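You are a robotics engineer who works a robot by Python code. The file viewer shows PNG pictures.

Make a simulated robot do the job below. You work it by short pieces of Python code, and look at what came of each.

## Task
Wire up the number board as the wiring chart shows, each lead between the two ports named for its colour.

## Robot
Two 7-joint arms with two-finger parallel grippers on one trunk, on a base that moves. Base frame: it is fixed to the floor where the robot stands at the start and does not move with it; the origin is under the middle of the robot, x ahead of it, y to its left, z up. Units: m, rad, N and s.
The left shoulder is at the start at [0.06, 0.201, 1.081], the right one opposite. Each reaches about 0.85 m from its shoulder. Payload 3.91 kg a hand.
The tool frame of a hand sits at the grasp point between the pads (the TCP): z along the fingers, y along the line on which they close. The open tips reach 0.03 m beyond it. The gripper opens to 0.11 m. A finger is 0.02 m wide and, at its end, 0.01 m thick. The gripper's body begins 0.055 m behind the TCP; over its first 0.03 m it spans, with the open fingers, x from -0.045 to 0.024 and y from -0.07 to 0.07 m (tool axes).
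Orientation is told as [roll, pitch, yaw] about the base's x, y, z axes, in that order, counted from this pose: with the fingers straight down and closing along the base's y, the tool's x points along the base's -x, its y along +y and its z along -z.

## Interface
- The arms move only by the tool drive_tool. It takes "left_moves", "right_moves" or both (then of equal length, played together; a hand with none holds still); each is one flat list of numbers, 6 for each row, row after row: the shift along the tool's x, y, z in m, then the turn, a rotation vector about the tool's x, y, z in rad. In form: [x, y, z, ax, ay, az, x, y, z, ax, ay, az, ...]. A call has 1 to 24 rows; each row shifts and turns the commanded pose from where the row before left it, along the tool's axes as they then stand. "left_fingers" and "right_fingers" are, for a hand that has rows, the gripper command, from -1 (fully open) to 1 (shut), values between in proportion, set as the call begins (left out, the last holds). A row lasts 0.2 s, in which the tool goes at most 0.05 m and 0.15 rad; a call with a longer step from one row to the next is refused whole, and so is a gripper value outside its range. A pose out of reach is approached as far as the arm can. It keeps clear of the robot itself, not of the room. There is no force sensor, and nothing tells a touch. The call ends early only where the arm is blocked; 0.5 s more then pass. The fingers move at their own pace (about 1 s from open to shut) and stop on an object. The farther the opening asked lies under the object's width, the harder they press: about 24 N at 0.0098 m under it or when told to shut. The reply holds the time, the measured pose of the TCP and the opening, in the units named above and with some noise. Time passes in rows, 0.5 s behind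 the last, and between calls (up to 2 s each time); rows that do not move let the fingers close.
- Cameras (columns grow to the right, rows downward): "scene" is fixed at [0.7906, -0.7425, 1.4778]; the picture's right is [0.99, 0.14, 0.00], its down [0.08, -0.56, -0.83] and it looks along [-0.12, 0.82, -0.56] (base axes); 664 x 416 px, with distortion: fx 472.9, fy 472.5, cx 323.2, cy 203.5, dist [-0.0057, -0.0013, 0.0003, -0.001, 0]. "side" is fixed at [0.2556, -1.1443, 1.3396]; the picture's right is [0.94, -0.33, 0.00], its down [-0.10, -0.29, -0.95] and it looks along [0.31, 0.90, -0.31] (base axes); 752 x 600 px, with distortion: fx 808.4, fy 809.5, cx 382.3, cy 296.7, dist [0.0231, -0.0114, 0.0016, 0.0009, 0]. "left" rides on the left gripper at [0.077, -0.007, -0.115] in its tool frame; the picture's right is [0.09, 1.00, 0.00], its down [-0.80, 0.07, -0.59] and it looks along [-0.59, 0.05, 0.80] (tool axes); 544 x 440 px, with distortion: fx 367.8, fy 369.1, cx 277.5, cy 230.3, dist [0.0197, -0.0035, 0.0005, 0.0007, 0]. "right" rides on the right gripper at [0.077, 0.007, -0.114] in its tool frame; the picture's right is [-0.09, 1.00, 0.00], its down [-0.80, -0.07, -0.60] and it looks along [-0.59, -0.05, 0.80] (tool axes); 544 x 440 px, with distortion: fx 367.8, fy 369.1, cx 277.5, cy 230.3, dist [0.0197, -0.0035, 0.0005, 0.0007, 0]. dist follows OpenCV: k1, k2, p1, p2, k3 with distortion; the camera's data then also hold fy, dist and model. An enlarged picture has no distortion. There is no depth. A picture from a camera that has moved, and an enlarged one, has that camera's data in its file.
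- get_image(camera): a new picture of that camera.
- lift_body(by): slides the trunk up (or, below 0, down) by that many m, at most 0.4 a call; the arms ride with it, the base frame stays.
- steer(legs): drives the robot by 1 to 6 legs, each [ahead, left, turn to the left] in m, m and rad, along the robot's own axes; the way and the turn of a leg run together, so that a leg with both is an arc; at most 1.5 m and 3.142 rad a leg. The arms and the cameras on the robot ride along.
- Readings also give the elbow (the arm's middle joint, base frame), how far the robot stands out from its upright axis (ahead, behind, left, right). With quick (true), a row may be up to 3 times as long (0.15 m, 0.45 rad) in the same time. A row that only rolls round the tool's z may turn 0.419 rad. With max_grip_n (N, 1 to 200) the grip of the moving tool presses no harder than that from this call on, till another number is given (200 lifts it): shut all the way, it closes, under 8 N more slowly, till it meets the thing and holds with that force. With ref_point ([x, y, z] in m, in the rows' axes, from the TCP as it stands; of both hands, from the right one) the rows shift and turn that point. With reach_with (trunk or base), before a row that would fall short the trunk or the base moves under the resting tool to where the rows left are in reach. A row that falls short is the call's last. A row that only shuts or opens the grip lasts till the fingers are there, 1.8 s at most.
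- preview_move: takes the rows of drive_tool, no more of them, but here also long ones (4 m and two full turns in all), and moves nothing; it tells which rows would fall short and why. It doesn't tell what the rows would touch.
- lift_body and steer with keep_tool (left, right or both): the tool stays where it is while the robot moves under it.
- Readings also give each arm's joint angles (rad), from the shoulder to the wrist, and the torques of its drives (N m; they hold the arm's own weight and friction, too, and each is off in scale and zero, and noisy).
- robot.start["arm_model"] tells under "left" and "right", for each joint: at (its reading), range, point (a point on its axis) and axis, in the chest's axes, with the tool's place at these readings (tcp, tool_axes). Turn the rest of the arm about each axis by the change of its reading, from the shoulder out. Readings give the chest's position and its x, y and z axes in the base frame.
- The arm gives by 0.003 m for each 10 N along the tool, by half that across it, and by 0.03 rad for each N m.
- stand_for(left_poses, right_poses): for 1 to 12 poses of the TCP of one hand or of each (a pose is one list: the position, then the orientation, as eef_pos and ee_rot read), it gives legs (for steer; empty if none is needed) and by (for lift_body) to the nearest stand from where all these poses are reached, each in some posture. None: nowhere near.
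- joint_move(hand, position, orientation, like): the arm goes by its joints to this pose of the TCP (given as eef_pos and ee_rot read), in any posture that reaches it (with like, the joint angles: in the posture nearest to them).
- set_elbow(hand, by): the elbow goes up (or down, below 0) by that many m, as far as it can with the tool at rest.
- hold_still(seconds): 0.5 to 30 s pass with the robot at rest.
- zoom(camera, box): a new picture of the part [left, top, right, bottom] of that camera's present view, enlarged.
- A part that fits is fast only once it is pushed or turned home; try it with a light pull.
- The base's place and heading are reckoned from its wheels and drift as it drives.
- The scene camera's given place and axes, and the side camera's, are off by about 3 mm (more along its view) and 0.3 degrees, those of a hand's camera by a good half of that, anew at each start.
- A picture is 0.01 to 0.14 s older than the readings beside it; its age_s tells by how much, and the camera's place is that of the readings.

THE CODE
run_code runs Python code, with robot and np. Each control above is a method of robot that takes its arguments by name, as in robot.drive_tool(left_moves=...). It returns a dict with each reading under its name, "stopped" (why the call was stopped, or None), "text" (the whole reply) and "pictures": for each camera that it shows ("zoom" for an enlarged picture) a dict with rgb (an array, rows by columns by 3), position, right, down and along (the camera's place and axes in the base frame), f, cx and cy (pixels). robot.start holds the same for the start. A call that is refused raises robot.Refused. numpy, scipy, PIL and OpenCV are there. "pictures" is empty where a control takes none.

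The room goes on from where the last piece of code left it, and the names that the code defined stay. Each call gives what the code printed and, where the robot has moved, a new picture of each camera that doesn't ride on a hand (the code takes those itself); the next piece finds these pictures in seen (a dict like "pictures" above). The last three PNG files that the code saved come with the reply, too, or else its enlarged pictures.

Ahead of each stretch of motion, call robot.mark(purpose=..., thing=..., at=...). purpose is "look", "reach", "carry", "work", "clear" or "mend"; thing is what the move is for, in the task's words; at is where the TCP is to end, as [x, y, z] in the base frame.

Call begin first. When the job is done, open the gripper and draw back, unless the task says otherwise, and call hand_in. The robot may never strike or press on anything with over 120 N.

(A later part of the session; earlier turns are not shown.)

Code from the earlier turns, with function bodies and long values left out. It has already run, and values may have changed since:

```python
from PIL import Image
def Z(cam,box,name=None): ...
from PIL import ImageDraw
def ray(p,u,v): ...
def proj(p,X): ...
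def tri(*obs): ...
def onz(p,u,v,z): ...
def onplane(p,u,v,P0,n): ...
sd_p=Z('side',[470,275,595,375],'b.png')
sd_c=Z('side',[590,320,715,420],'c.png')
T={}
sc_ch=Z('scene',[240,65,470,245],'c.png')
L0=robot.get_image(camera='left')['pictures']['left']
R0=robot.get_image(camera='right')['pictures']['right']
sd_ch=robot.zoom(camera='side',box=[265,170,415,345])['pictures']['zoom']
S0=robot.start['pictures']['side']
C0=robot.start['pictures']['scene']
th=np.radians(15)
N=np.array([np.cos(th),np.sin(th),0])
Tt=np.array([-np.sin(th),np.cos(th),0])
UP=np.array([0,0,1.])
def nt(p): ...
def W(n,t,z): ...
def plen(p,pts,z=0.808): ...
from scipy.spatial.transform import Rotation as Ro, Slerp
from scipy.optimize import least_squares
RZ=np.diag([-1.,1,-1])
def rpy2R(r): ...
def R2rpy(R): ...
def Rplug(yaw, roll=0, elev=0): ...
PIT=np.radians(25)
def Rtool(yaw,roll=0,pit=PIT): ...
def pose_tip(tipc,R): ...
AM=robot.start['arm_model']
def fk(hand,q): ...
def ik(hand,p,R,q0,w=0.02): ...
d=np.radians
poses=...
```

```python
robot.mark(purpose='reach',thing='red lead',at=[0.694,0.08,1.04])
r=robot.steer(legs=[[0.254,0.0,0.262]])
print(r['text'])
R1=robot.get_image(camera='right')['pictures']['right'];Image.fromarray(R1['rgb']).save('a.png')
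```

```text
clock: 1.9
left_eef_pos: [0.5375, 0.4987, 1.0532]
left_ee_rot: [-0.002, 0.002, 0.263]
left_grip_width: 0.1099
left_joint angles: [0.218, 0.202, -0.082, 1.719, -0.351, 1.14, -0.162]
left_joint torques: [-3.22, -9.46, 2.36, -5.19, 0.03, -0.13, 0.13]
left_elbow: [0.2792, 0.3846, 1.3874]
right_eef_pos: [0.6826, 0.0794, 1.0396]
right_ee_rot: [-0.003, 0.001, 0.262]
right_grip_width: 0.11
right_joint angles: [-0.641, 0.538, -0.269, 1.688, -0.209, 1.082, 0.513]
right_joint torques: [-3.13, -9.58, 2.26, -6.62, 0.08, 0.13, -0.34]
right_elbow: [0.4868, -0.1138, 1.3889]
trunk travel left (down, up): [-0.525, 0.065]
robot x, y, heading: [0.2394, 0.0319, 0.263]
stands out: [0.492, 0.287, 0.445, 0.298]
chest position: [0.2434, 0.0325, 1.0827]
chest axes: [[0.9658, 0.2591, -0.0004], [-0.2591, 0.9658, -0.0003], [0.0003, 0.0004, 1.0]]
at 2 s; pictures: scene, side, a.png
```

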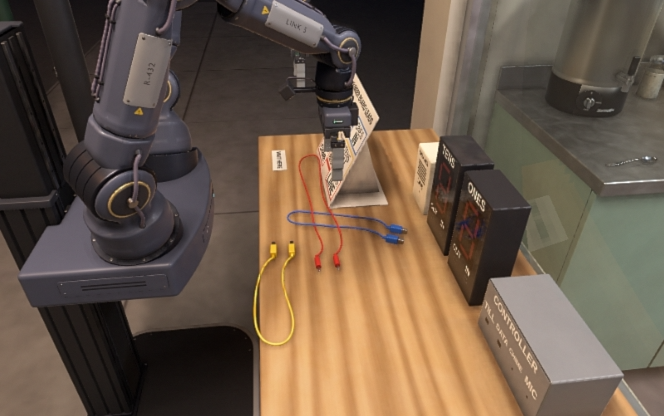

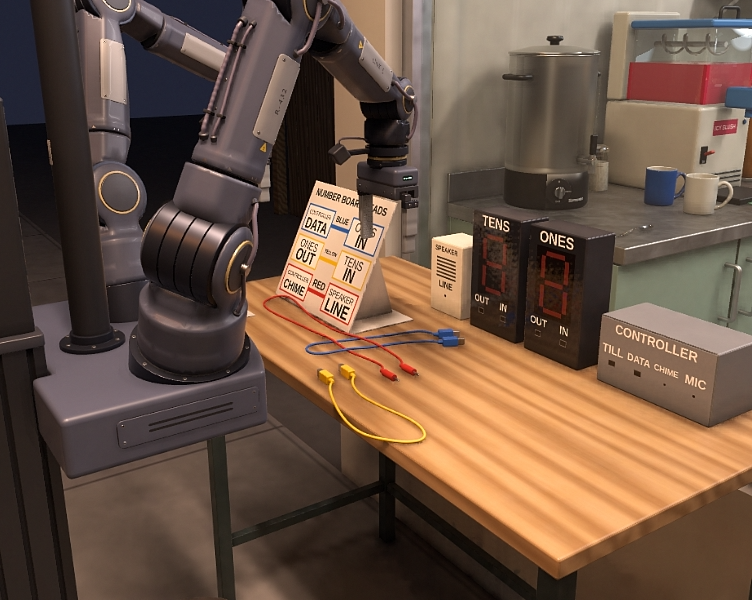

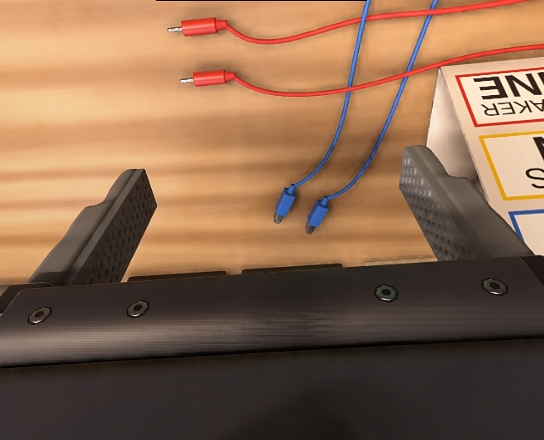

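```python
rs=[robot.get_image(camera='right') for i in range(8)]
print(rs[0].keys())
for r in rs: print(r.get('right_eef_pos'),r.get('right_ee_rot'),r['pictures']['right']['position'],r['pictures']['right']['along'],r.get('clock'))
h1r=Z('right',[150,5,260,94],'a.png')
h1b=Z('right',[250,165,350,246],'b.png')
h1f=Z('right',[370,120,480,209],'c.png')
```

```text
dict_keys(['stopped', 'text', 'taken', 'pictures'])
None None [0.6068 0.0658 1.1535] [ 0.5844  0.1035 -0.8049] None
None None [0.6068 0.0658 1.1535] [ 0.5844  0.1035 -0.8049] None
None None [0.6068 0.0658 1.1535] [ 0.5844  0.1035 -0.8049] None
None None [0.6068 0.0658 1.1535] [ 0.5844  0.1035 -0.8049] None
None None [0.6068 0.0658 1.1535] [ 0.5844  0.1035 -0.8049] None
None None [0.6068 0.0658 1.1535] [ 0.5844  0.1035 -0.8049] None
None None [0.6068 0.0658 1.1535] [ 0.5844  0.1035 -0.8049] None
None None [0.6068 0.0658 1.1535] [ 0.5844  0.1035 -0.8049] None
at 2 s; pictures: a.png, b.png, c.png
```

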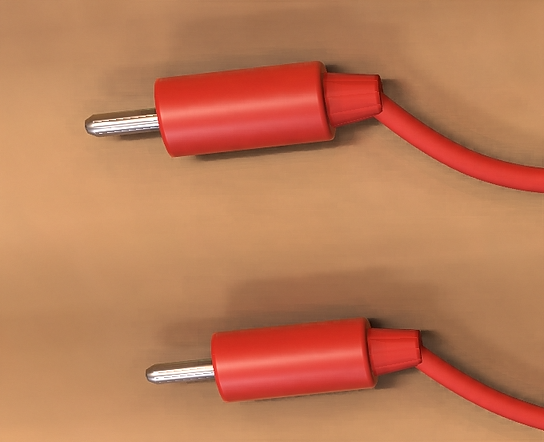

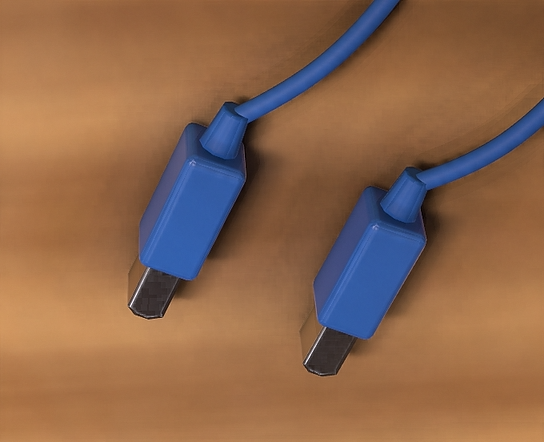

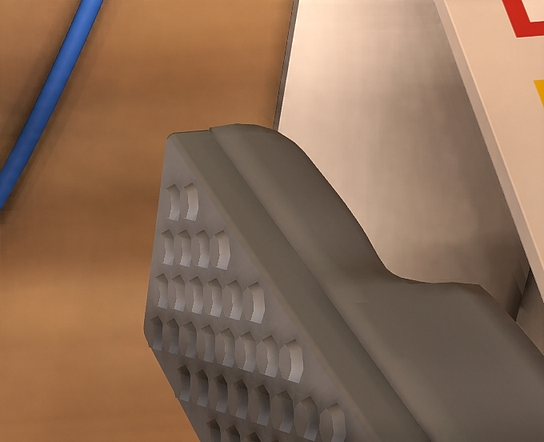

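```python
P0=T['DATA'][0]
for c in [(264,294),(309,309),(306,348),(262,333)]: print('DATA',nt(onplane(sd_c,*c,P0,N)))
P0=T['O_IN'][0]
for c in [(541,385),(577,398),(575,434),(539,420)]: print('O_IN',nt(onplane(sd_p,*c,P0,N)))
P0=T['CHIME'][0]
for c in [(438,384),(457,388),(447,375),(448,397)]: print('CHIME',nt(onplane(sd_c,*c,P0,N)))
def big(p,box,k,name):
    im=Image.fromarray(p['rgb']).crop(box);im=im.resize((im.width*k,im.height*k),Image.BICUBIC);im.save(name)
a=Z('side',[430,322,475,352],'a.png')
b=Z('side',[312,358,362,392],'b.png')
c=Z('right',[268,182,338,238],'c.png')
```

```text
DATA [ 0.9213 -0.4309  0.8513]
DATA [ 0.9213 -0.4451  0.8521]
DATA [ 0.9213 -0.4454  0.8414]
DATA [ 0.9213 -0.4315  0.8406]
O_IN [ 0.922  -0.2762  0.8512]
O_IN [ 0.922  -0.29    0.8516]
O_IN [ 0.922  -0.2902  0.8409]
O_IN [ 0.922  -0.2764  0.8407]
CHIME [ 0.921  -0.4855  0.8462]
CHIME [ 0.921  -0.4911  0.8472]
CHIME [ 0.921  -0.4878  0.8495]
CHIME [ 0.921  -0.4888  0.8439]
at 2 s; pictures: a.png, b.png, c.png
```

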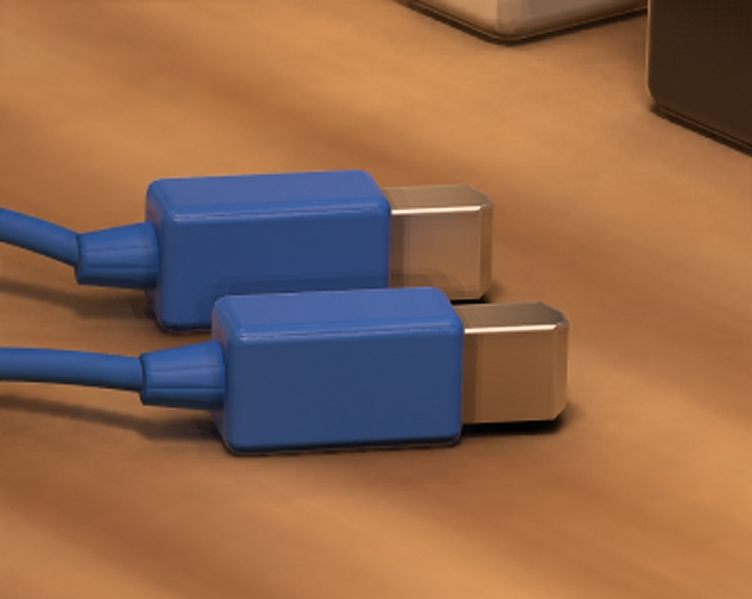

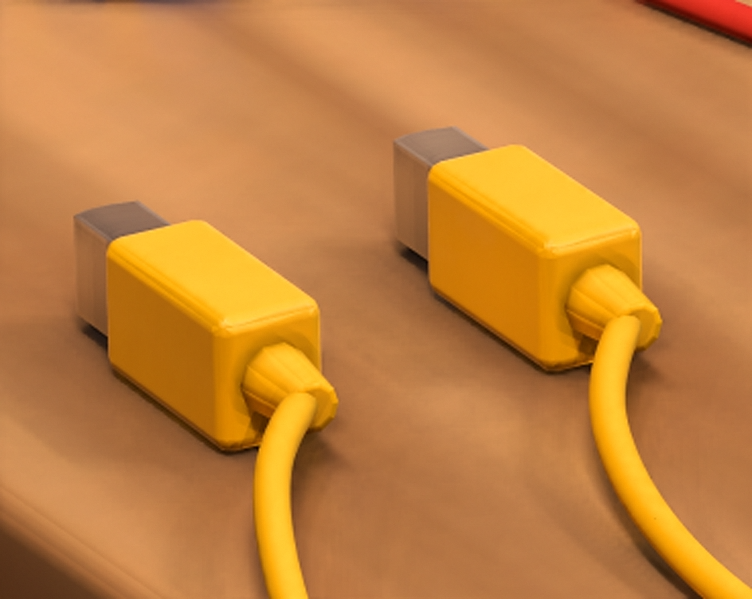

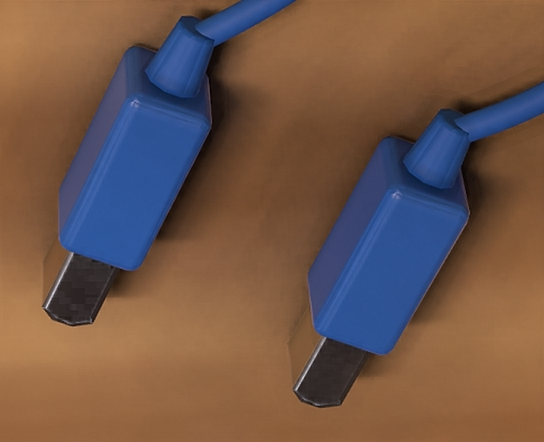

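```python
last=r0=None
cur={'p':np.array([0.6826,0.0794,1.0396]),'R':rpy2R([-0.003,0.001,0.262])}
def draw(p,polys,name,k=1,col=(0,255,0)):
    im=Image.fromarray(p['rgb'])
    if k!=1: im=im.resize((im.width*k,im.height*k),Image.BICUBIC)
    D=ImageDraw.Draw(im)
    for poly in polys:
        uv=[tuple((proj(p,X)+0.5)*k-0.5) for X in poly]
        if len(uv)==1:
            u,v=uv[0];D.line([(u-6,v),(u+6,v)],fill=col);D.line([(u,v-6),(u,v+6)],fill=col)
        else: D.line(uv,fill=col)
    im.save(name)
def fingers(P,R,w):
    out=[]
    for s in (1,-1):
        out.append([P+R@np.array(x) for x in [(.01,s*w/2,-.02),(.01,s*w/2,.03),(-.01,s*w/2,.03),(-.01,s*w/2,-.02)]])
        out.append([P+R@np.array(x) for x in [(.01,s*w/2,.03),(.01,s*(w/2+.01),.03),(-.01,s*(w/2+.01),.03),(-.01,s*w/2,.03)]])
    return out
F=fingers(cur['p'],cur['R'],.11)
h1g=Z('right',[70,145,180,234])
s1f=Z('side',[340,180,440,260]);c1f=Z('scene',[285,125,395,194])
im=Image.new('RGB',(1088,442))
draw(h1f,F,'t1.png');draw(h1g,F,'t2.png');im.paste(Image.open('t2.png'),(0,0));im.paste(Image.open('t1.png'),(544,0));im.save('a.png')
draw(s1f,F,'b.png');draw(c1f,F,'c.png')
for nm,uv,k in [('r1tip',(85,125),h1r),('r2tip',(146,374),h1r),('r1neck',(381,94),h1r),('r2neck',(421,346),h1r)]:
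    print(nm,nt(onz(k,*uv,0.8110)),nt(T[nm][0]))
print(cur['R'].T@(R1['position']-cur['p']),cur['R'].T@R1['right'],cur['R'].T@R1['down'],cur['R'].T@R1['along'])
```

```text
r1tip [ 0.6435 -0.1883  0.811 ] [ 0.6491 -0.1912  0.8107]
r2tip [ 0.6834 -0.1878  0.811 ] [ 0.6893 -0.191   0.8106]
r1neck [ 0.6433 -0.1384  0.811 ] [ 0.6485 -0.14    0.8101]
r2neck [ 0.683  -0.1379  0.811 ] [ 0.6885 -0.1411  0.8111]
[ 0.0768  0.0062 -0.1138] [-0.0867  0.9961 -0.0031] [-0.8013 -0.0716 -0.5941] [-0.5921 -0.049   0.8045]
at 2 s; pictures: a.png, b.png, c.png
```

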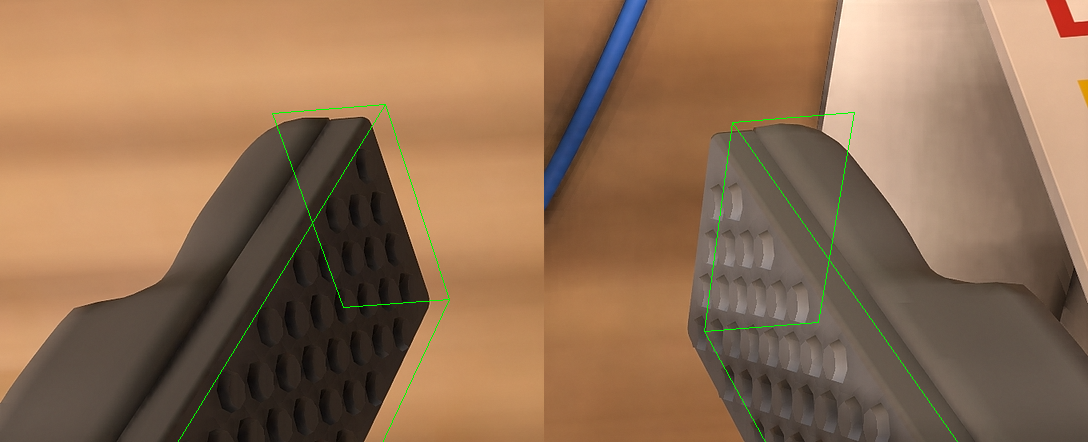

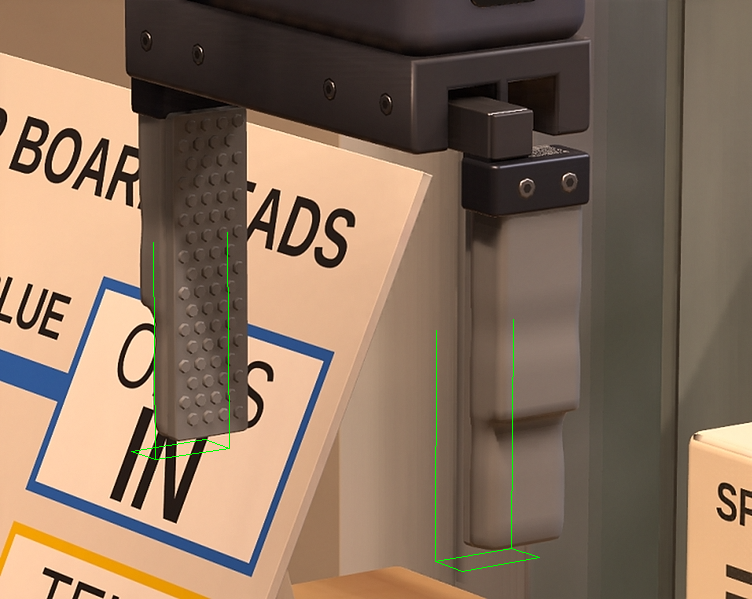

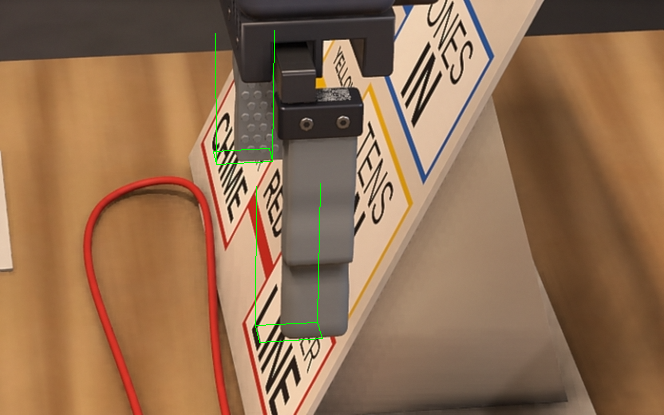

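```python
def camR(p): 
    M=np.array([p['right'],p['down'],p['along']]).T;U,_,V=np.linalg.svd(M);return U@V
# nominal mount of the right camera from the start pose (tool straight down)
MR=RZ.T@camR(R0)
Mp=np.array([0.0769,0.0067,-0.1143])
def tool_from_cam(p):
    R=camR(p)@MR.T;return np.array(p['position'])-R@Mp,R
print(tool_from_cam(R0)[0],tool_from_cam(R1)[0],R2rpy(tool_from_cam(R1)[1]))
cur['p'],cur['R']=tool_from_cam(R1)
def gcmd(w): return float(np.clip(1-2*w/0.11,-1,1))
from math import comb
def bez(C,s): 
    n=len(C)-1;return sum(comb(n,i)*s**i*(1-s)**(n-i)*np.array(C[i]) for i in range(n+1))
def sstep(x): x=np.clip(x,0,1);return x*x*(3-2*x)
def path(ctrl,R1_,n=None,rs=(0,1),v=0.04,w=0.12,start=None,Rmid=None):
    p0,R0_=start if start is not None else (cur['p'],cur['R'])
    C=[p0]+list(ctrl);S=np.linspace(0,1,201)
    P=np.array([bez(C,s) for s in S]);L=np.r_[0,np.cumsum(np.linalg.norm(np.diff(P,axis=0),axis=1))]
    fr=L/L[-1] if L[-1]>1e-6 else S
    sl=Slerp([0,1],Ro.from_matrix([R0_,R1_])) if Rmid is None else Slerp([0,Rmid[0],1],Ro.from_matrix([R0_,Rmid[1],R1_]))
    x=np.clip((fr-rs[0])/(rs[1]-rs[0]),0,1);g=0.5*x+0.5*sstep(x)
    RR=sl(g);A=np.r_[0,np.cumsum((RR[:-1].inv()*RR[1:]).magnitude())]
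    cost=np.r_[0,np.cumsum(np.maximum(np.diff(L)/v,np.diff(A)/w))]
    if n is None: n=max(2,int(np.ceil(cost[-1]*1.18)))
    out=[]
    for i in range(1,n+1):
        u=i/n;u=0.65*u+0.35*sstep(u);s=np.interp(u*cost[-1],cost,S)
        out.append((bez(C,s),sl(float(np.clip(np.interp(s,S,g),0,1))).as_matrix()))
    return out
def rows_of(ps):
    p,R=cur['p'],cur['R'];rows=[]
    for p1,R1_ in ps:
        rows+=list(R.T@(p1-p))+list(Ro.from_matrix(R.T@R1_).as_rotvec());p,R=p1,R1_
    return [round(float(x),6) for x in rows]
LOG=[]
def go(ps,w=None,quiet=False,**kw):
    global last
    for i in range(0,len(ps),24):
        ch=ps[i:i+24];a=dict(right_moves=rows_of(ch),**kw)
        if w is not None: a['right_fingers']=gcmd(w)
        last=robot.drive_tool(**a)
        cur['p'],cur['R']=ch[-1]
        if last['stopped']: print('STOPPED',last['stopped']);print(last['text']);break
    pic=robot.get_image(camera='right')['pictures']['right'];P,R=tool_from_cam(pic)
    LOG.append(dict(cmd=(cur['p'].copy(),cur['R'].copy()),cam=(P,R),rd=(np.array(last['right_eef_pos']),rpy2R(last['right_ee_rot'])),w=last['right_grip_width'],q=last['right_joint angles'],tau=last['right_joint torques'],pic=pic))
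    if not quiet:
        print('t',last['clock'],'tip(ntz)',nt(P+0.03*R[:,2]),'err mm',(nt(P-cur['p'])*1e3).round(2),'rot err mrad',(nt(Ro.from_matrix(R@cur['R'].T).as_rotvec())*1e3).round(1),'read-cam',(nt(np.array(last['right_eef_pos'])-P)*1e3).round(1),'w',last['right_grip_width'])
        print('   q',last['right_joint angles'],'tau',last['right_joint torques'],'elbow',nt(np.array(last['right_elbow'])).round(3),'chest z',last['chest position'][2])
    return pic
for nm,uvs in [('r2',[(146,374),(213,367),(372,353),(421,346),(290,325),(296,395)]),('r1',[(85,125),(158,118),(328,101),(381,94),(240,69),(249,149)])]:
    print(nm,[nt(onz(h1r,*uv,0.811)) for uv in uvs])
Rg=Rtool(th-d(90))
tipg=W(0.683,-0.160,0.8105)
pre=pose_tip(tipg,Rg)-0.04*Rg[:,2]
ps=path([pre-0.08*Rg[:,2],pre],Rg,rs=(0,0.85))
print(len(ps),[nt(p).round(3) for p,_ in ps[::3]])
print(robot.preview_move(right_moves=rows_of(ps))['text'])
```

```text
[ 0.4395 -0.0682  1.0391] [0.6826 0.0794 1.0391] [-0.0001  0.0012  0.2646]
r2 [array([ 0.6834, -0.1878,  0.811 ]), array([ 0.6833, -0.1756,  0.811 ]), array([ 0.6834, -0.1468,  0.811 ]), array([ 0.683 , -0.1379,  0.811 ]), array([ 0.6775, -0.1604,  0.811 ]), array([ 0.6893, -0.1617,  0.811 ])]
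r1 [array([ 0.6435, -0.1883,  0.811 ]), array([ 0.6435, -0.1759,  0.811 ]), array([ 0.6435, -0.1473,  0.811 ]), array([ 0.6433, -0.1384,  0.811 ]), array([ 0.6377, -0.1608,  0.811 ]), array([ 0.6494, -0.1618,  0.811 ])]
17 [array([ 0.68 , -0.1  ,  1.029]), array([ 0.681, -0.1  ,  1.002]), array([ 0.682, -0.102,  0.977]), array([ 0.682, -0.106,  0.952]), array([ 0.683, -0.111,  0.927]), array([ 0.683, -0.121,  0.896])]
every row is in reach
at 2 s; pictures: scene, side
```

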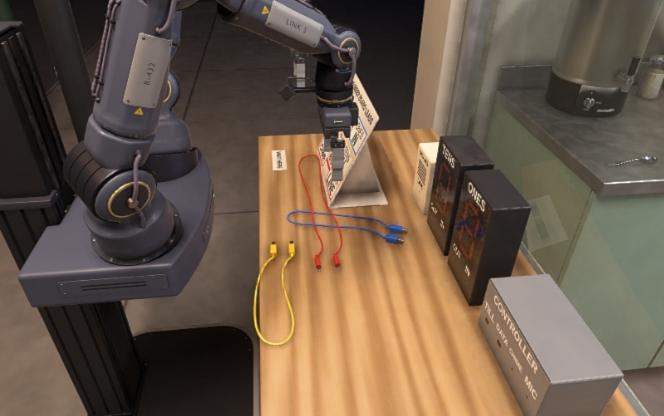

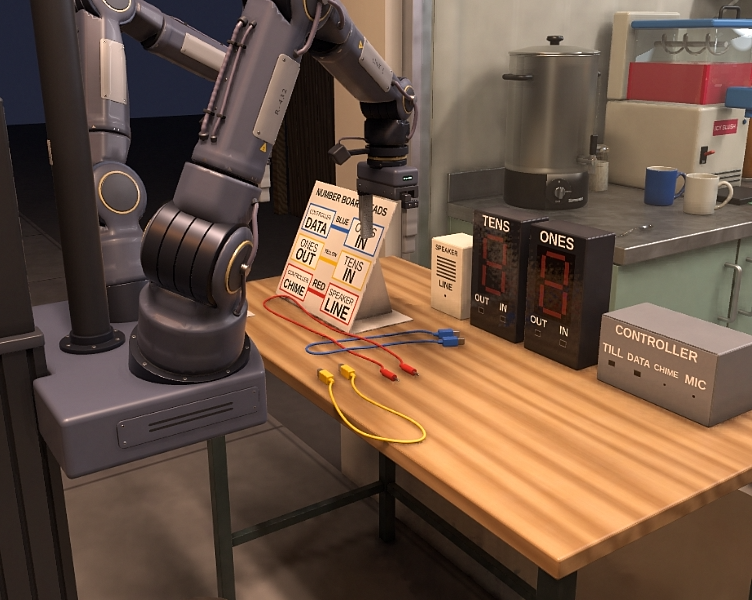

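```python
robot.mark(purpose='reach',thing='red lead, plug for SPEAKER LINE',at=list(pose_tip(tipg,Rg)))
h2=go(ps,w=0.032)
Image.fromarray(h2['rgb']).save('a.png')
def zbox(cam,X,wpx,name=None,pic=None):
    p=pic or robot.get_image(camera=cam)['pictures'][cam]
    H,Wd=p['rgb'].shape[:2];u,v=proj(p,X);h=wpx*H/Wd
    l=int(np.clip(round(u-wpx/2),0,Wd-wpx));t=int(np.clip(round(v-h/2),0,H-h))
    return Z(cam,[l,t,l+int(wpx),t+int(round(h))],name)
h2r=zbox('right',W(.663,-.16,.811),150,'b.png')
h2f=zbox('right',cur['p']+0.03*cur['R'][:,2],120,'c.png')
```

```text
t 6.4 tip(ntz) [ 0.6831 -0.1413  0.8462] err mm [ 0.18  1.78 -0.59] rot err mrad [ 0.7  2.9 -0.5] read-cam [ 0.2 -0.7 -1.8] w 0.0324
   q [-0.942, 1.148, -0.74, 1.71, -0.042, 0.808, 2.049] tau [-4.14, -13.82, -1.41, -4.08, -0.28, 0.47, -0.3] elbow [ 0.485 -0.047  1.299] chest z 1.0827
at 6 s; pictures: scene, side, a.png, b.png, c.png
```

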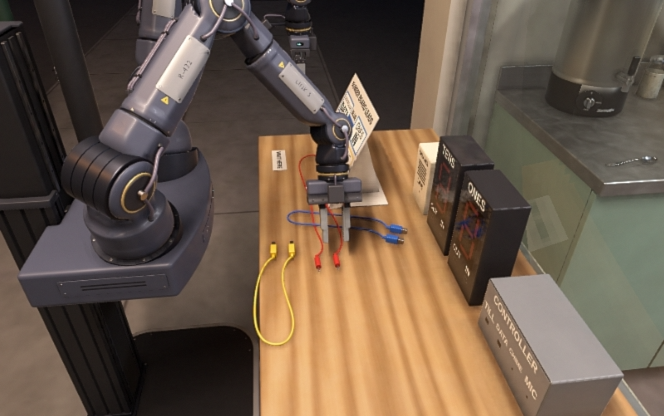

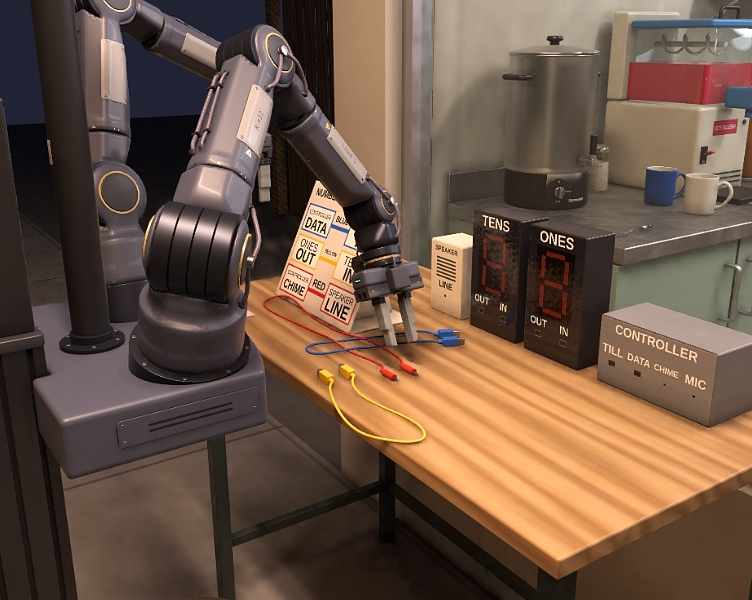

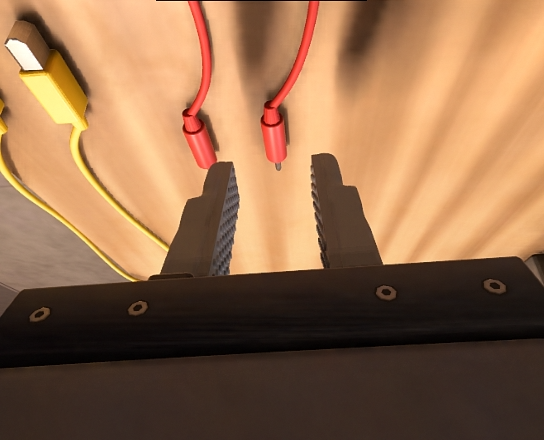

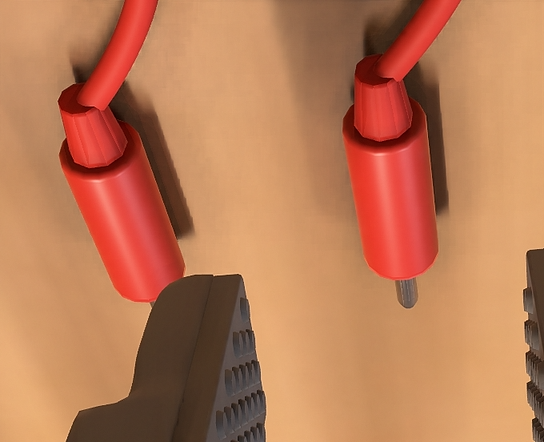

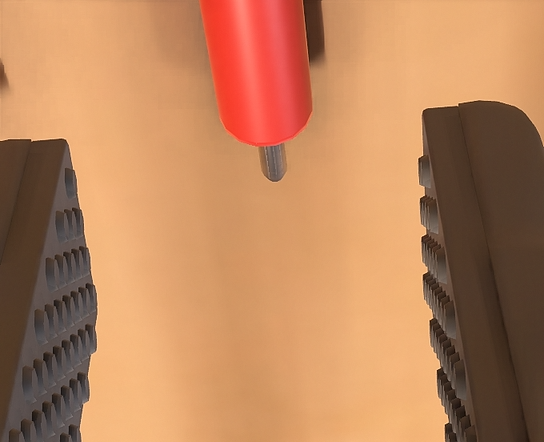

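```python
for nm,o in [('r2tip',[(h1r,146,374),(h2r,408,306)]),('r2neck',[(h1r,421,346),(h2r,375,72)]),('r1neck',[(h1r,381,94),(h2r,79,99)])]:
    X,e=tri(*o);print(nm,nt(X),e)
P,R=tool_from_cam(h2);F=fingers(P,R,.0324)
draw(h2f,F,'a.png')
s2f=zbox('side',W(.689,-.155,.83),100);c2f=zbox('scene',W(.689,-.155,.83),110)
draw(s2f,F,'b.png');draw(c2f,F,'c.png')
def fk_world(q,rd):
    P,R,_,_=fk('right',np.array(q));A=np.array(rd['chest axes']).T
    return np.array(rd['chest position'])+A@P,A@R
Pq,Rq=fk_world(last['right_joint angles'],last);print(nt(Pq),nt(P),nt(np.array(last['right_eef_pos'])),nt(cur['p']));print(R2rpy(Rq),R2rpy(R),last['right_ee_rot'],R2rpy(cur['R']));print(last['text'])
```

```text
r2tip [ 0.6827 -0.1883  0.8072] [0.0017, 0.0017]
r2neck [ 0.6822 -0.1377  0.8074] [0.0016, 0.0016]
r1neck [ 0.6422 -0.1379  0.8074] [0.0017, 0.0017]
[ 0.6848 -0.1294  0.8718] [ 0.6832 -0.1286  0.8734] [ 0.6834 -0.1293  0.8716] [ 0.683  -0.1304  0.8739]
[ 0.0006 -0.435  -1.3084] [-0.0032 -0.4357 -1.3082] [-0.002, -0.436, -1.307] [ 0.     -0.4363 -1.309 ]
clock: 6.4
left_eef_pos: [0.5379, 0.4991, 1.0512]
left_ee_rot: [-0.002, 0.002, 0.263]
left_grip_width: 0.1099
left_joint angles: [0.216, 0.204, -0.082, 1.717, -0.351, 1.141, -0.162]
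left_joint torques: [-3.06, -10.26, 2.23, -4.93, 0.06, -0.05, 0.08]
left_elbow: [0.2794, 0.3803, 1.3879]
right_eef_pos: [0.6936, 0.052, 0.8716]
right_ee_rot: [-0.002, -0.436, -1.307]
right_grip_width: 0.0324
right_joint angles: [-0.942, 1.148, -0.74, 1.71, -0.042, 0.808, 2.049]
right_joint torques: [-4.14, -13.82, -1.41, -4.08, -0.28, 0.47, -0.3]
right_elbow: [0.4806, 0.0802, 1.2991]
right joints allow a turn about the tool's z of: [1.571, -5.76]
trunk travel left (down, up): [-0.525, 0.065]
robot x, y, heading: [0.2394, 0.0318, 0.263]
stands out: [0.498, 0.287, 0.445, 0.298]
chest position: [0.2438, 0.0329, 1.0827]
chest axes: [[0.9659, 0.2589, -0.0009], [-0.2589, 0.9659, -0.0006], [0.0007, 0.0008, 1.0]]
at 6 s; pictures: a.png, b.png, c.png
```

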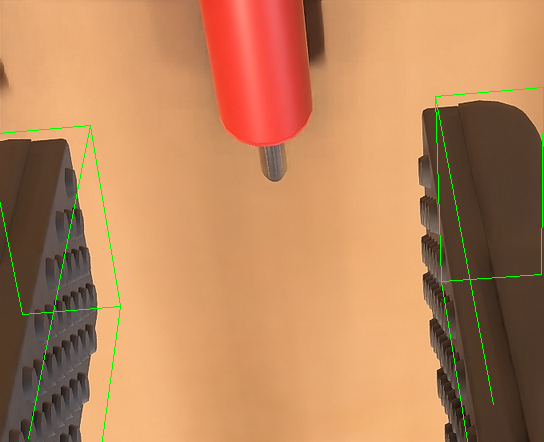

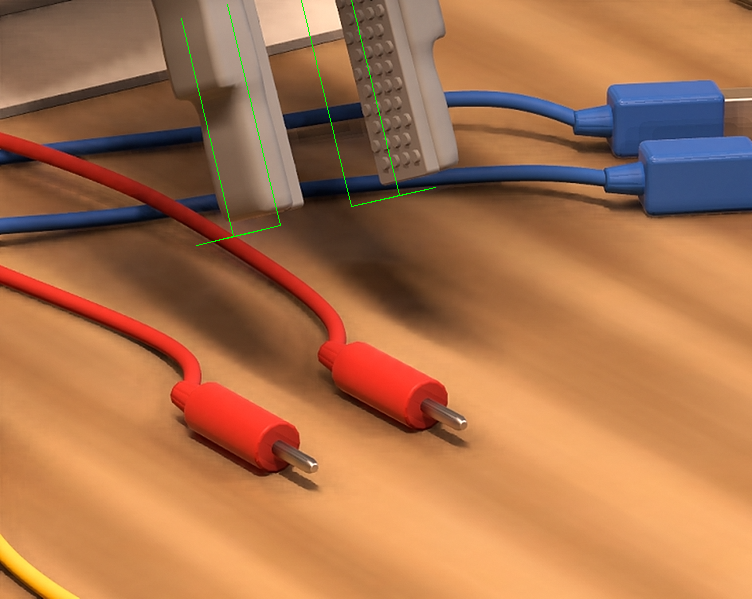

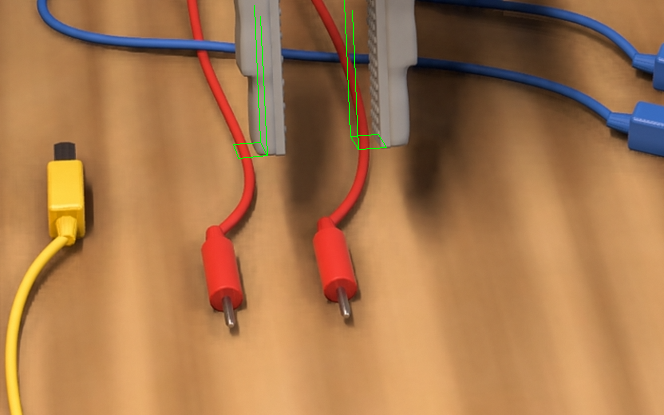

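```python
fa,e1=tri((s2f,426,175),(c2f,380.5,148));fb,e2=tri((s2f,302.5,204),(c2f,285.5,154.5))
pt,e3=tri((s2f,466,425),(c2f,348,318));pf,e4=tri((s2f,428,406),(c2f,340,288))
print(nt(fa),nt(fb),e1,e2,'tip',nt(pt),e3,'front',nt(pf),e4)
tipc=(fa+fb)/2+0.01*R[:,0]
print('tipc',nt(tipc),'cmd',nt(cur['p']+0.03*cur['R'][:,2]),'pintip-tipc',nt(pt-tipc))
# hand camera alone: shift of camera from finger corners
def fit_hand(obs):
    def f(x):
        r=[]
        for pic,Xt,uv in obs:
            P,R=tool_from_cam(pic);q=dict(pic);q['position']=pic['position']+R@x[:3]
            Rc=R@Ro.from_rotvec(x[3:6]).as_matrix()@R.T
            for k in('right','down','along'): q[k]=Rc@pic[k]
            Xt=np.array(Xt,float);Xt[1]+=np.sign(Xt[1])*x[6];Xt[0]-=np.sign(Xt[0])*x[7]
            r+=list((proj(q,P+R@Xt)-uv)/2.)
        return np.r_[r,x[:3]/0.002,x[3:6]/0.003,x[6:8]/0.002]
    s=least_squares(f,np.zeros(8));return s.x,s.fun
x,fun=fit_hand([(h1f,(.01,.055,.03),(167,132)),(h1f,(-.01,.055,.03),(144,338)),(h1g,(.01,-.055,.03),(371,117)),(h1g,(-.01,-.055,.03),(430,303)),(h2f,(.01,.0162,.03),(422,108)),(h2f,(.01,-.0162,.03),(67,138))])
print(x*1e3,fun.round(1))
```

```text
[ 0.706  -0.1527  0.8536] [ 0.6724 -0.1526  0.8539] [0.0012, 0.0012] [0.0013, 0.0013] tip [ 0.6896 -0.1912  0.8106] [0.0015, 0.0015] front [ 0.6893 -0.1766  0.8107] [0.0007, 0.0007]
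tipc [ 0.6892 -0.1436  0.8495] cmd [ 0.683  -0.1431  0.8468] pintip-tipc [ 0.0004 -0.0476 -0.0389]
[ 1.1942  1.8351 -0.8871  0.0367  0.7473 -0.6191  0.6249  0.1721] [ 0.4  0.7 -0.4 -1.  -1.1 -0.6  1.   0.6 -0.   0.4  0.3 -0.1  0.6  0.9
 -0.4  0.   0.2 -0.2  0.3  0.1]
at 6 s; pictures: none, as the robot has not moved
```

```python
tipg=W(0.6832,-0.1630,0.8070)
h3=go(path([pose_tip(tipg,Rg)],Rg,n=4))
h3r=zbox('right',tipg,110,'a.png',h3);s3=zbox('side',tipg+0.006*N,70,'b.png');c3=zbox('scene',tipg+0.006*N,80,'c.png')
```

```text
t 7.6 tip(ntz) [ 0.6829 -0.1641  0.8061] err mm [-0.24 -1.1  -0.94] rot err mrad [0.8 4.7 2.1] read-cam [ 1.2 -1.1 -0.5] w 0.0324
   q [-0.873, 1.22, -0.728, 1.733, -0.033, 0.691, 2.035] tau [-4.48, -14.73, -1.45, -2.87, -0.23, 0.39, -0.32] elbow [ 0.508 -0.047  1.274] chest z 1.0827
at 8 s; pictures: scene, side, a.png, b.png, c.png
```

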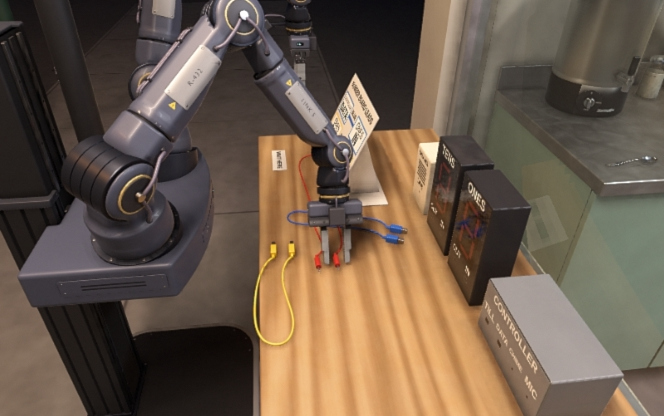

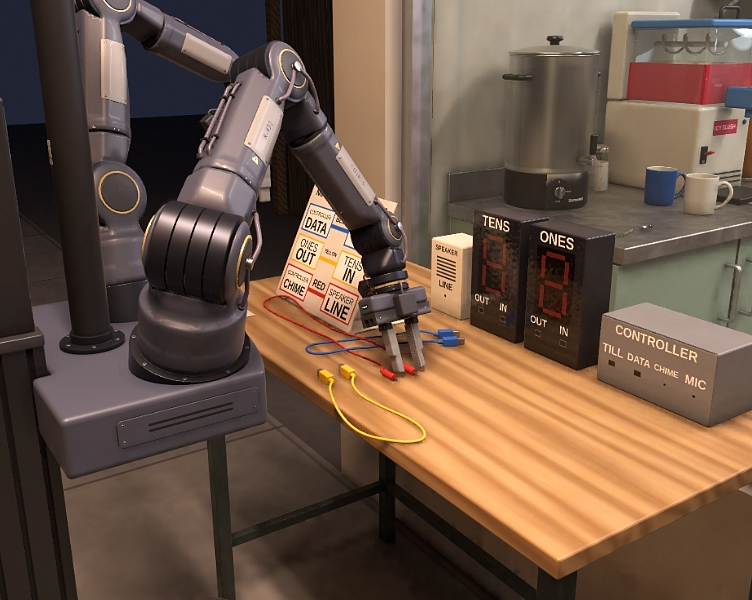

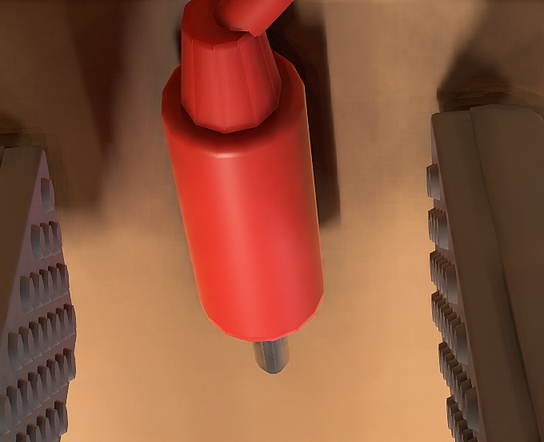

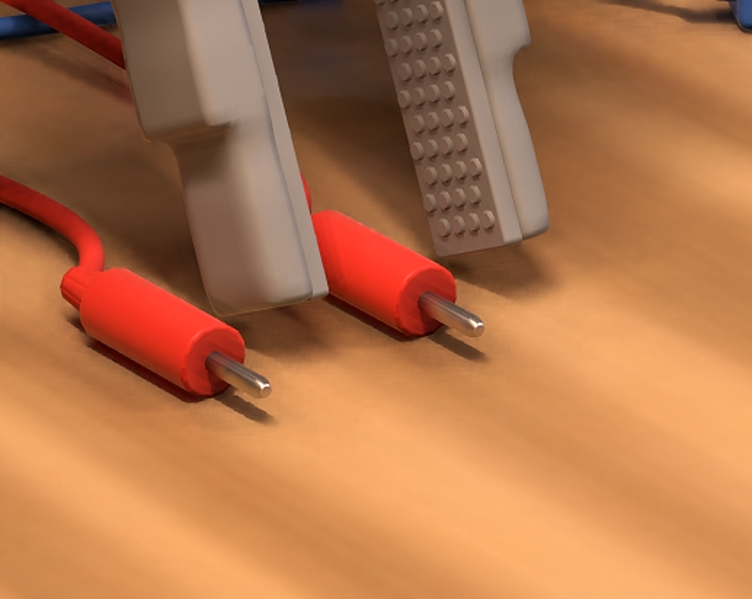

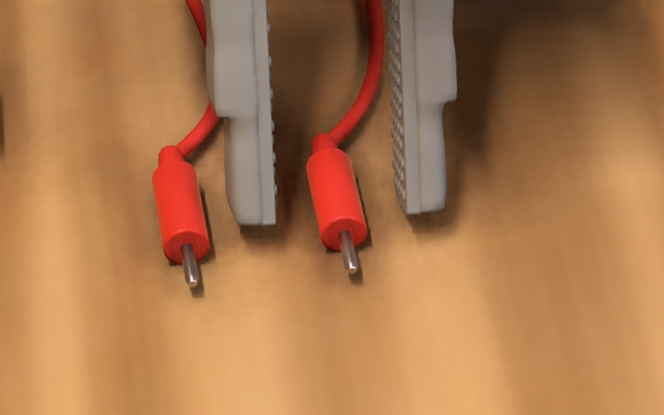

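```python
fa,e1=tri((s3,504,246),(c3,407,214.5));fb,e2=tri((s3,329,294),(c3,276,224.5));pt,e3=tri((s3,480,329),(c3,353,270))
tipc=(fa+fb)/2+0.01*cur['R'][:,0];print(nt(pt-tipc),nt(tipc),e1,e2,e3)
if abs((pt-tipc)[2])<0.0025:
    h4=go([(cur['p'],cur['R'])],w=0)
    h4r=zbox('right',tipg,110,'a.png',h4);s4=zbox('side',tipg+0.006*N,70,'b.png');c4=zbox('scene',tipg+0.006*N,80,'c.png')
```

```text
[ 0.0011 -0.0236 -0.0005] [ 0.6883 -0.1668  0.8111] [0.0017, 0.0017] [0.0016, 0.0016] [0.0013, 0.0013]
t 8.6 tip(ntz) [ 0.6831 -0.164   0.8065] err mm [ 0.05 -1.02 -0.47] rot err mrad [0.2 5.5 2.1] read-cam [ 1.1 -1.1 -0.4] w 0.0108
   q [-0.873, 1.22, -0.728, 1.731, -0.035, 0.693, 2.035] tau [-4.07, -14.08, -1.49, -3.25, -0.26, 0.46, -0.29] elbow [ 0.508 -0.047  1.274] chest z 1.0827
at 9 s; pictures: scene, side, a.png, b.png, c.png
```

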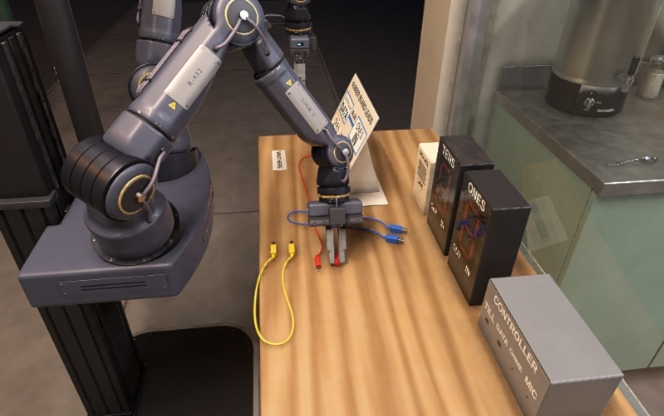

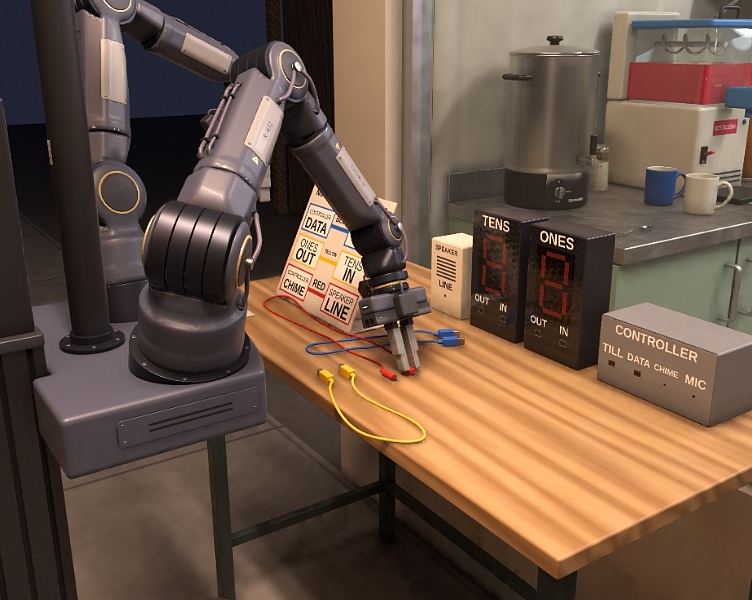

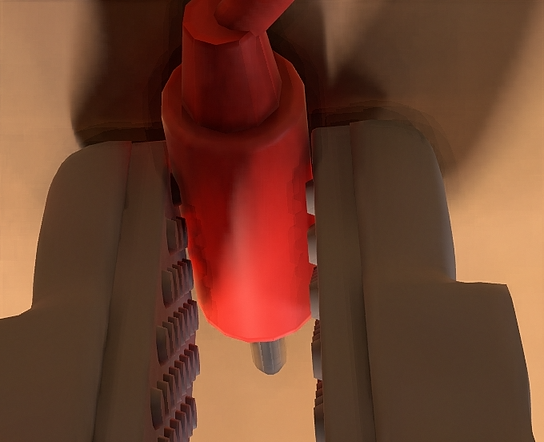

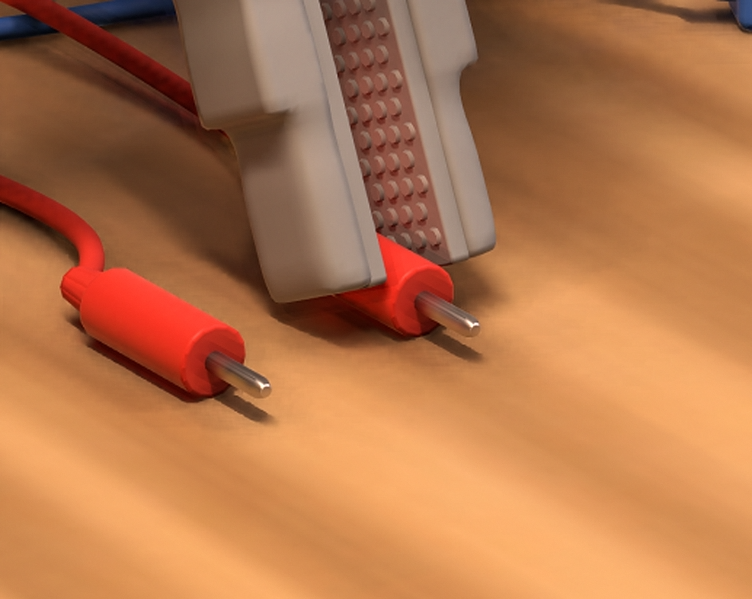

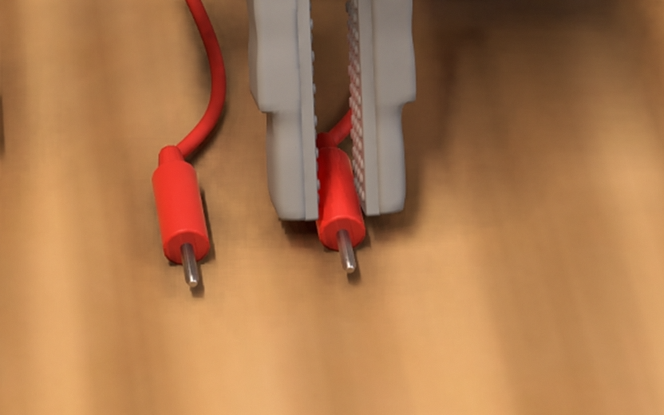

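```python
HX=x.copy()
def fixh(pic,x=None):
    x=HX if x is None else x
    P,R=tool_from_cam(pic);q=dict(pic);q['position']=np.array(pic['position'])+R@x[:3]
    Rc=R@Ro.from_rotvec(x[3:6]).as_matrix()@R.T
    for k in('right','down','along'): q[k]=Rc@pic[k]
    return q
def intool(pic):
    # hand picture expressed in the tool frame (free of reading noise)
    q=dict(pic);Rc=Ro.from_rotvec(HX[3:6]).as_matrix()@MR
    q['position']=Mp+HX[:3];q['right'],q['down'],q['along']=Rc.T;return q
def shifted(pic,dv):
    q=dict(pic);q['position']=np.array(pic['position'])+dv;return q
Rw=cur['R']
fa,e1=tri((s4,451,264),(c4,366.5,215.5));fb,e2=tri((s4,386,282),(c4,316,219.5));pt,e3=tri((s4,476,329),(c4,351,270))
tipc=(fa+fb)/2+0.01*Rw[:,0];print(nt(fa),nt(fb),nt(pt-tipc))
# local registration per camera with the finger corners
Pw=cur['p'];wv=0.0108/2+0.0006
def reg(pic,obs):
    dv=np.zeros(3)
    for X,uv in obs:
        o,dd=ray(pic,*uv);v=X-o;dv+=v-dd*(v@dd)
    return shifted(pic,dv/len(obs))
Ca=Pw+Rw@np.array([-.0098,wv,.0298]);Cb=Pw+Rw@np.array([-.0098,-wv,.0298]);Cc=Pw+Rw@np.array([.0098,-wv-.009,.0298])
s4r=reg(s4,[(Ca,(451,264)),(Cb,(386,282))]);c4r=reg(c4,[(Ca,(366.5,215.5)),(Cb,(316,219.5))])
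ht=intool(h4r);hw=dict(ht);hw['position']=Pw+Rw@ht['position']
for k in('right','down','along'): hw[k]=Rw@ht[k]
X,e=tri((s4r,476,329),(c4r,351,270),(hw,269,370));print('pin tip - tipc',nt(X-(Pw+.03*Rw[:,2])),e)
def circ(c,ax,r,n=24):
    a=np.cross(ax,[0.1,0.2,1]);a/=np.linalg.norm(a);b=np.cross(ax,a);return [c+r*(np.cos(t)*a+np.sin(t)*b) for t in np.linspace(0,2*np.pi,n+1)]
ax=-Tt
M=[[X],circ(X-.0138*ax,ax,.006),circ(X-.0418*ax,ax,.006),circ(X-.0138*ax,ax,.00175),circ(X-.001*ax,ax,.00175)]+fingers(Pw,Rw,2*wv)
draw(hw,M,'a.png',2);draw(s4r,M,'b.png');draw(c4r,M,'c.png')
```

```text
[ 0.6951 -0.1751  0.8147] [ 0.6821 -0.1757  0.8151] [ 0.0003 -0.0239 -0.0001]
pin tip - tipc [ 0.0001 -0.0235 -0.0002] [0.0003, 0.0004, 0.0005]
at 9 s; pictures: a.png, b.png, c.png
```

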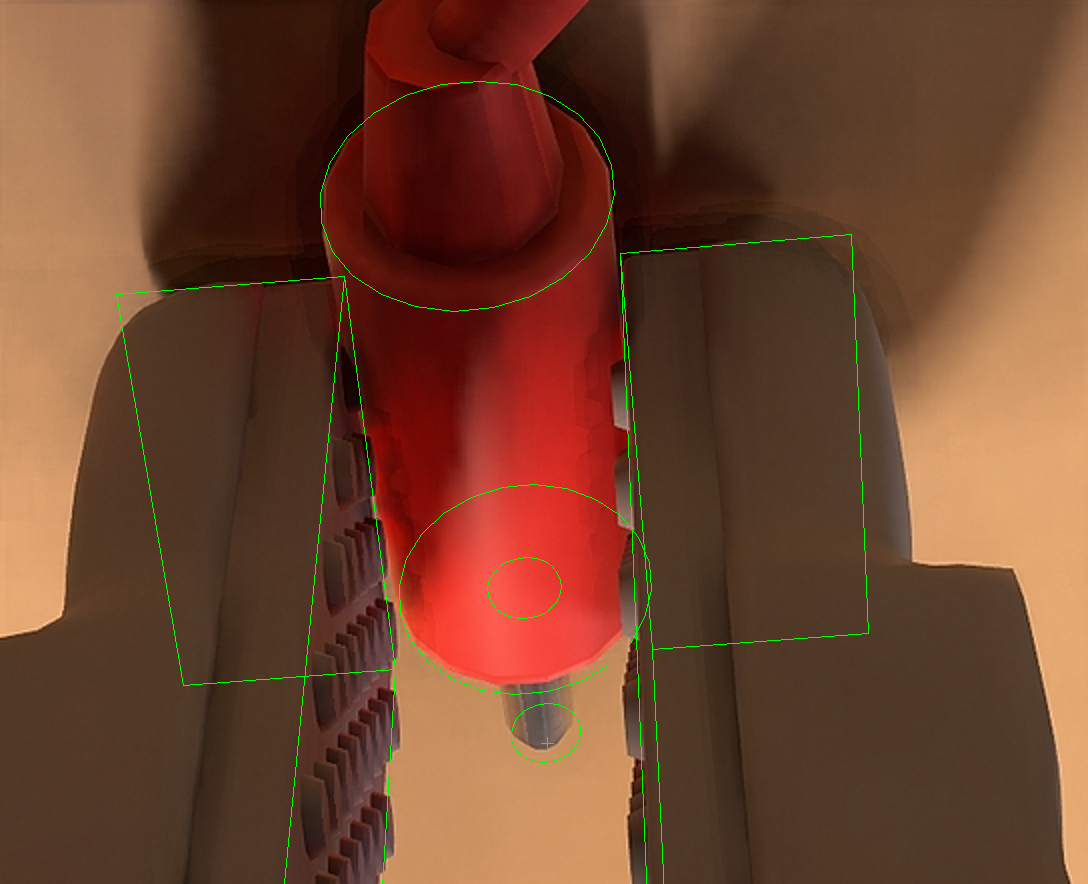

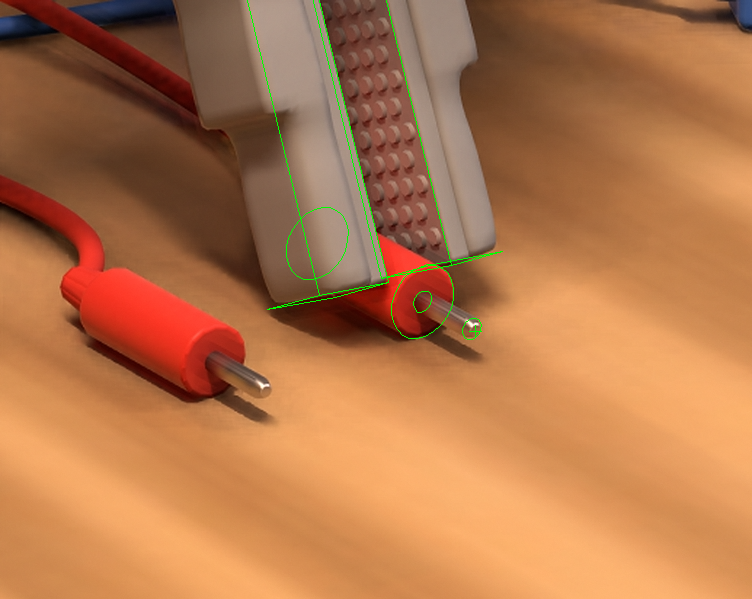

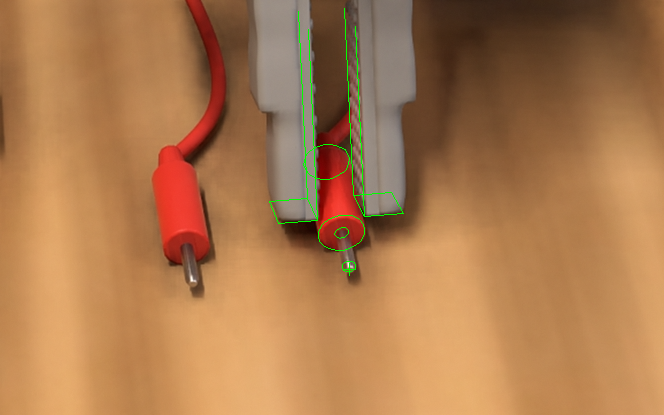

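```python
robot.mark(purpose='mend',thing='red lead, plug for SPEAKER LINE',at=list(cur['p']+0.0045*Tt))
go([(cur['p'],cur['R'])],w=0.018,quiet=True)
go(path([cur['p']+0.0047*Tt-0.0002*UP],Rg,n=2),quiet=True)
h4=go([(cur['p'],cur['R'])],w=0)
h4r=zbox('right',tipg,110,'a.png',h4);s4=zbox('side',tipg+0.006*N,70,'b.png');c4=zbox('scene',tipg+0.006*N,80,'c.png')
```

```text
t 10.9 tip(ntz) [ 0.6834 -0.1588  0.8063] err mm [ 0.41 -0.47 -0.56] rot err mrad [-2.3  6.4  0.5] read-cam [-0.7  1.1 -0.7] w 0.0109
   q [-0.88, 1.227, -0.723, 1.719, -0.03, 0.707, 2.042] tau [-4.19, -14.58, -1.52, -3.19, -0.28, 0.46, -0.3] elbow [ 0.506 -0.042  1.273] chest z 1.0827
at 11 s; pictures: scene, side, a.png, b.png, c.png
```

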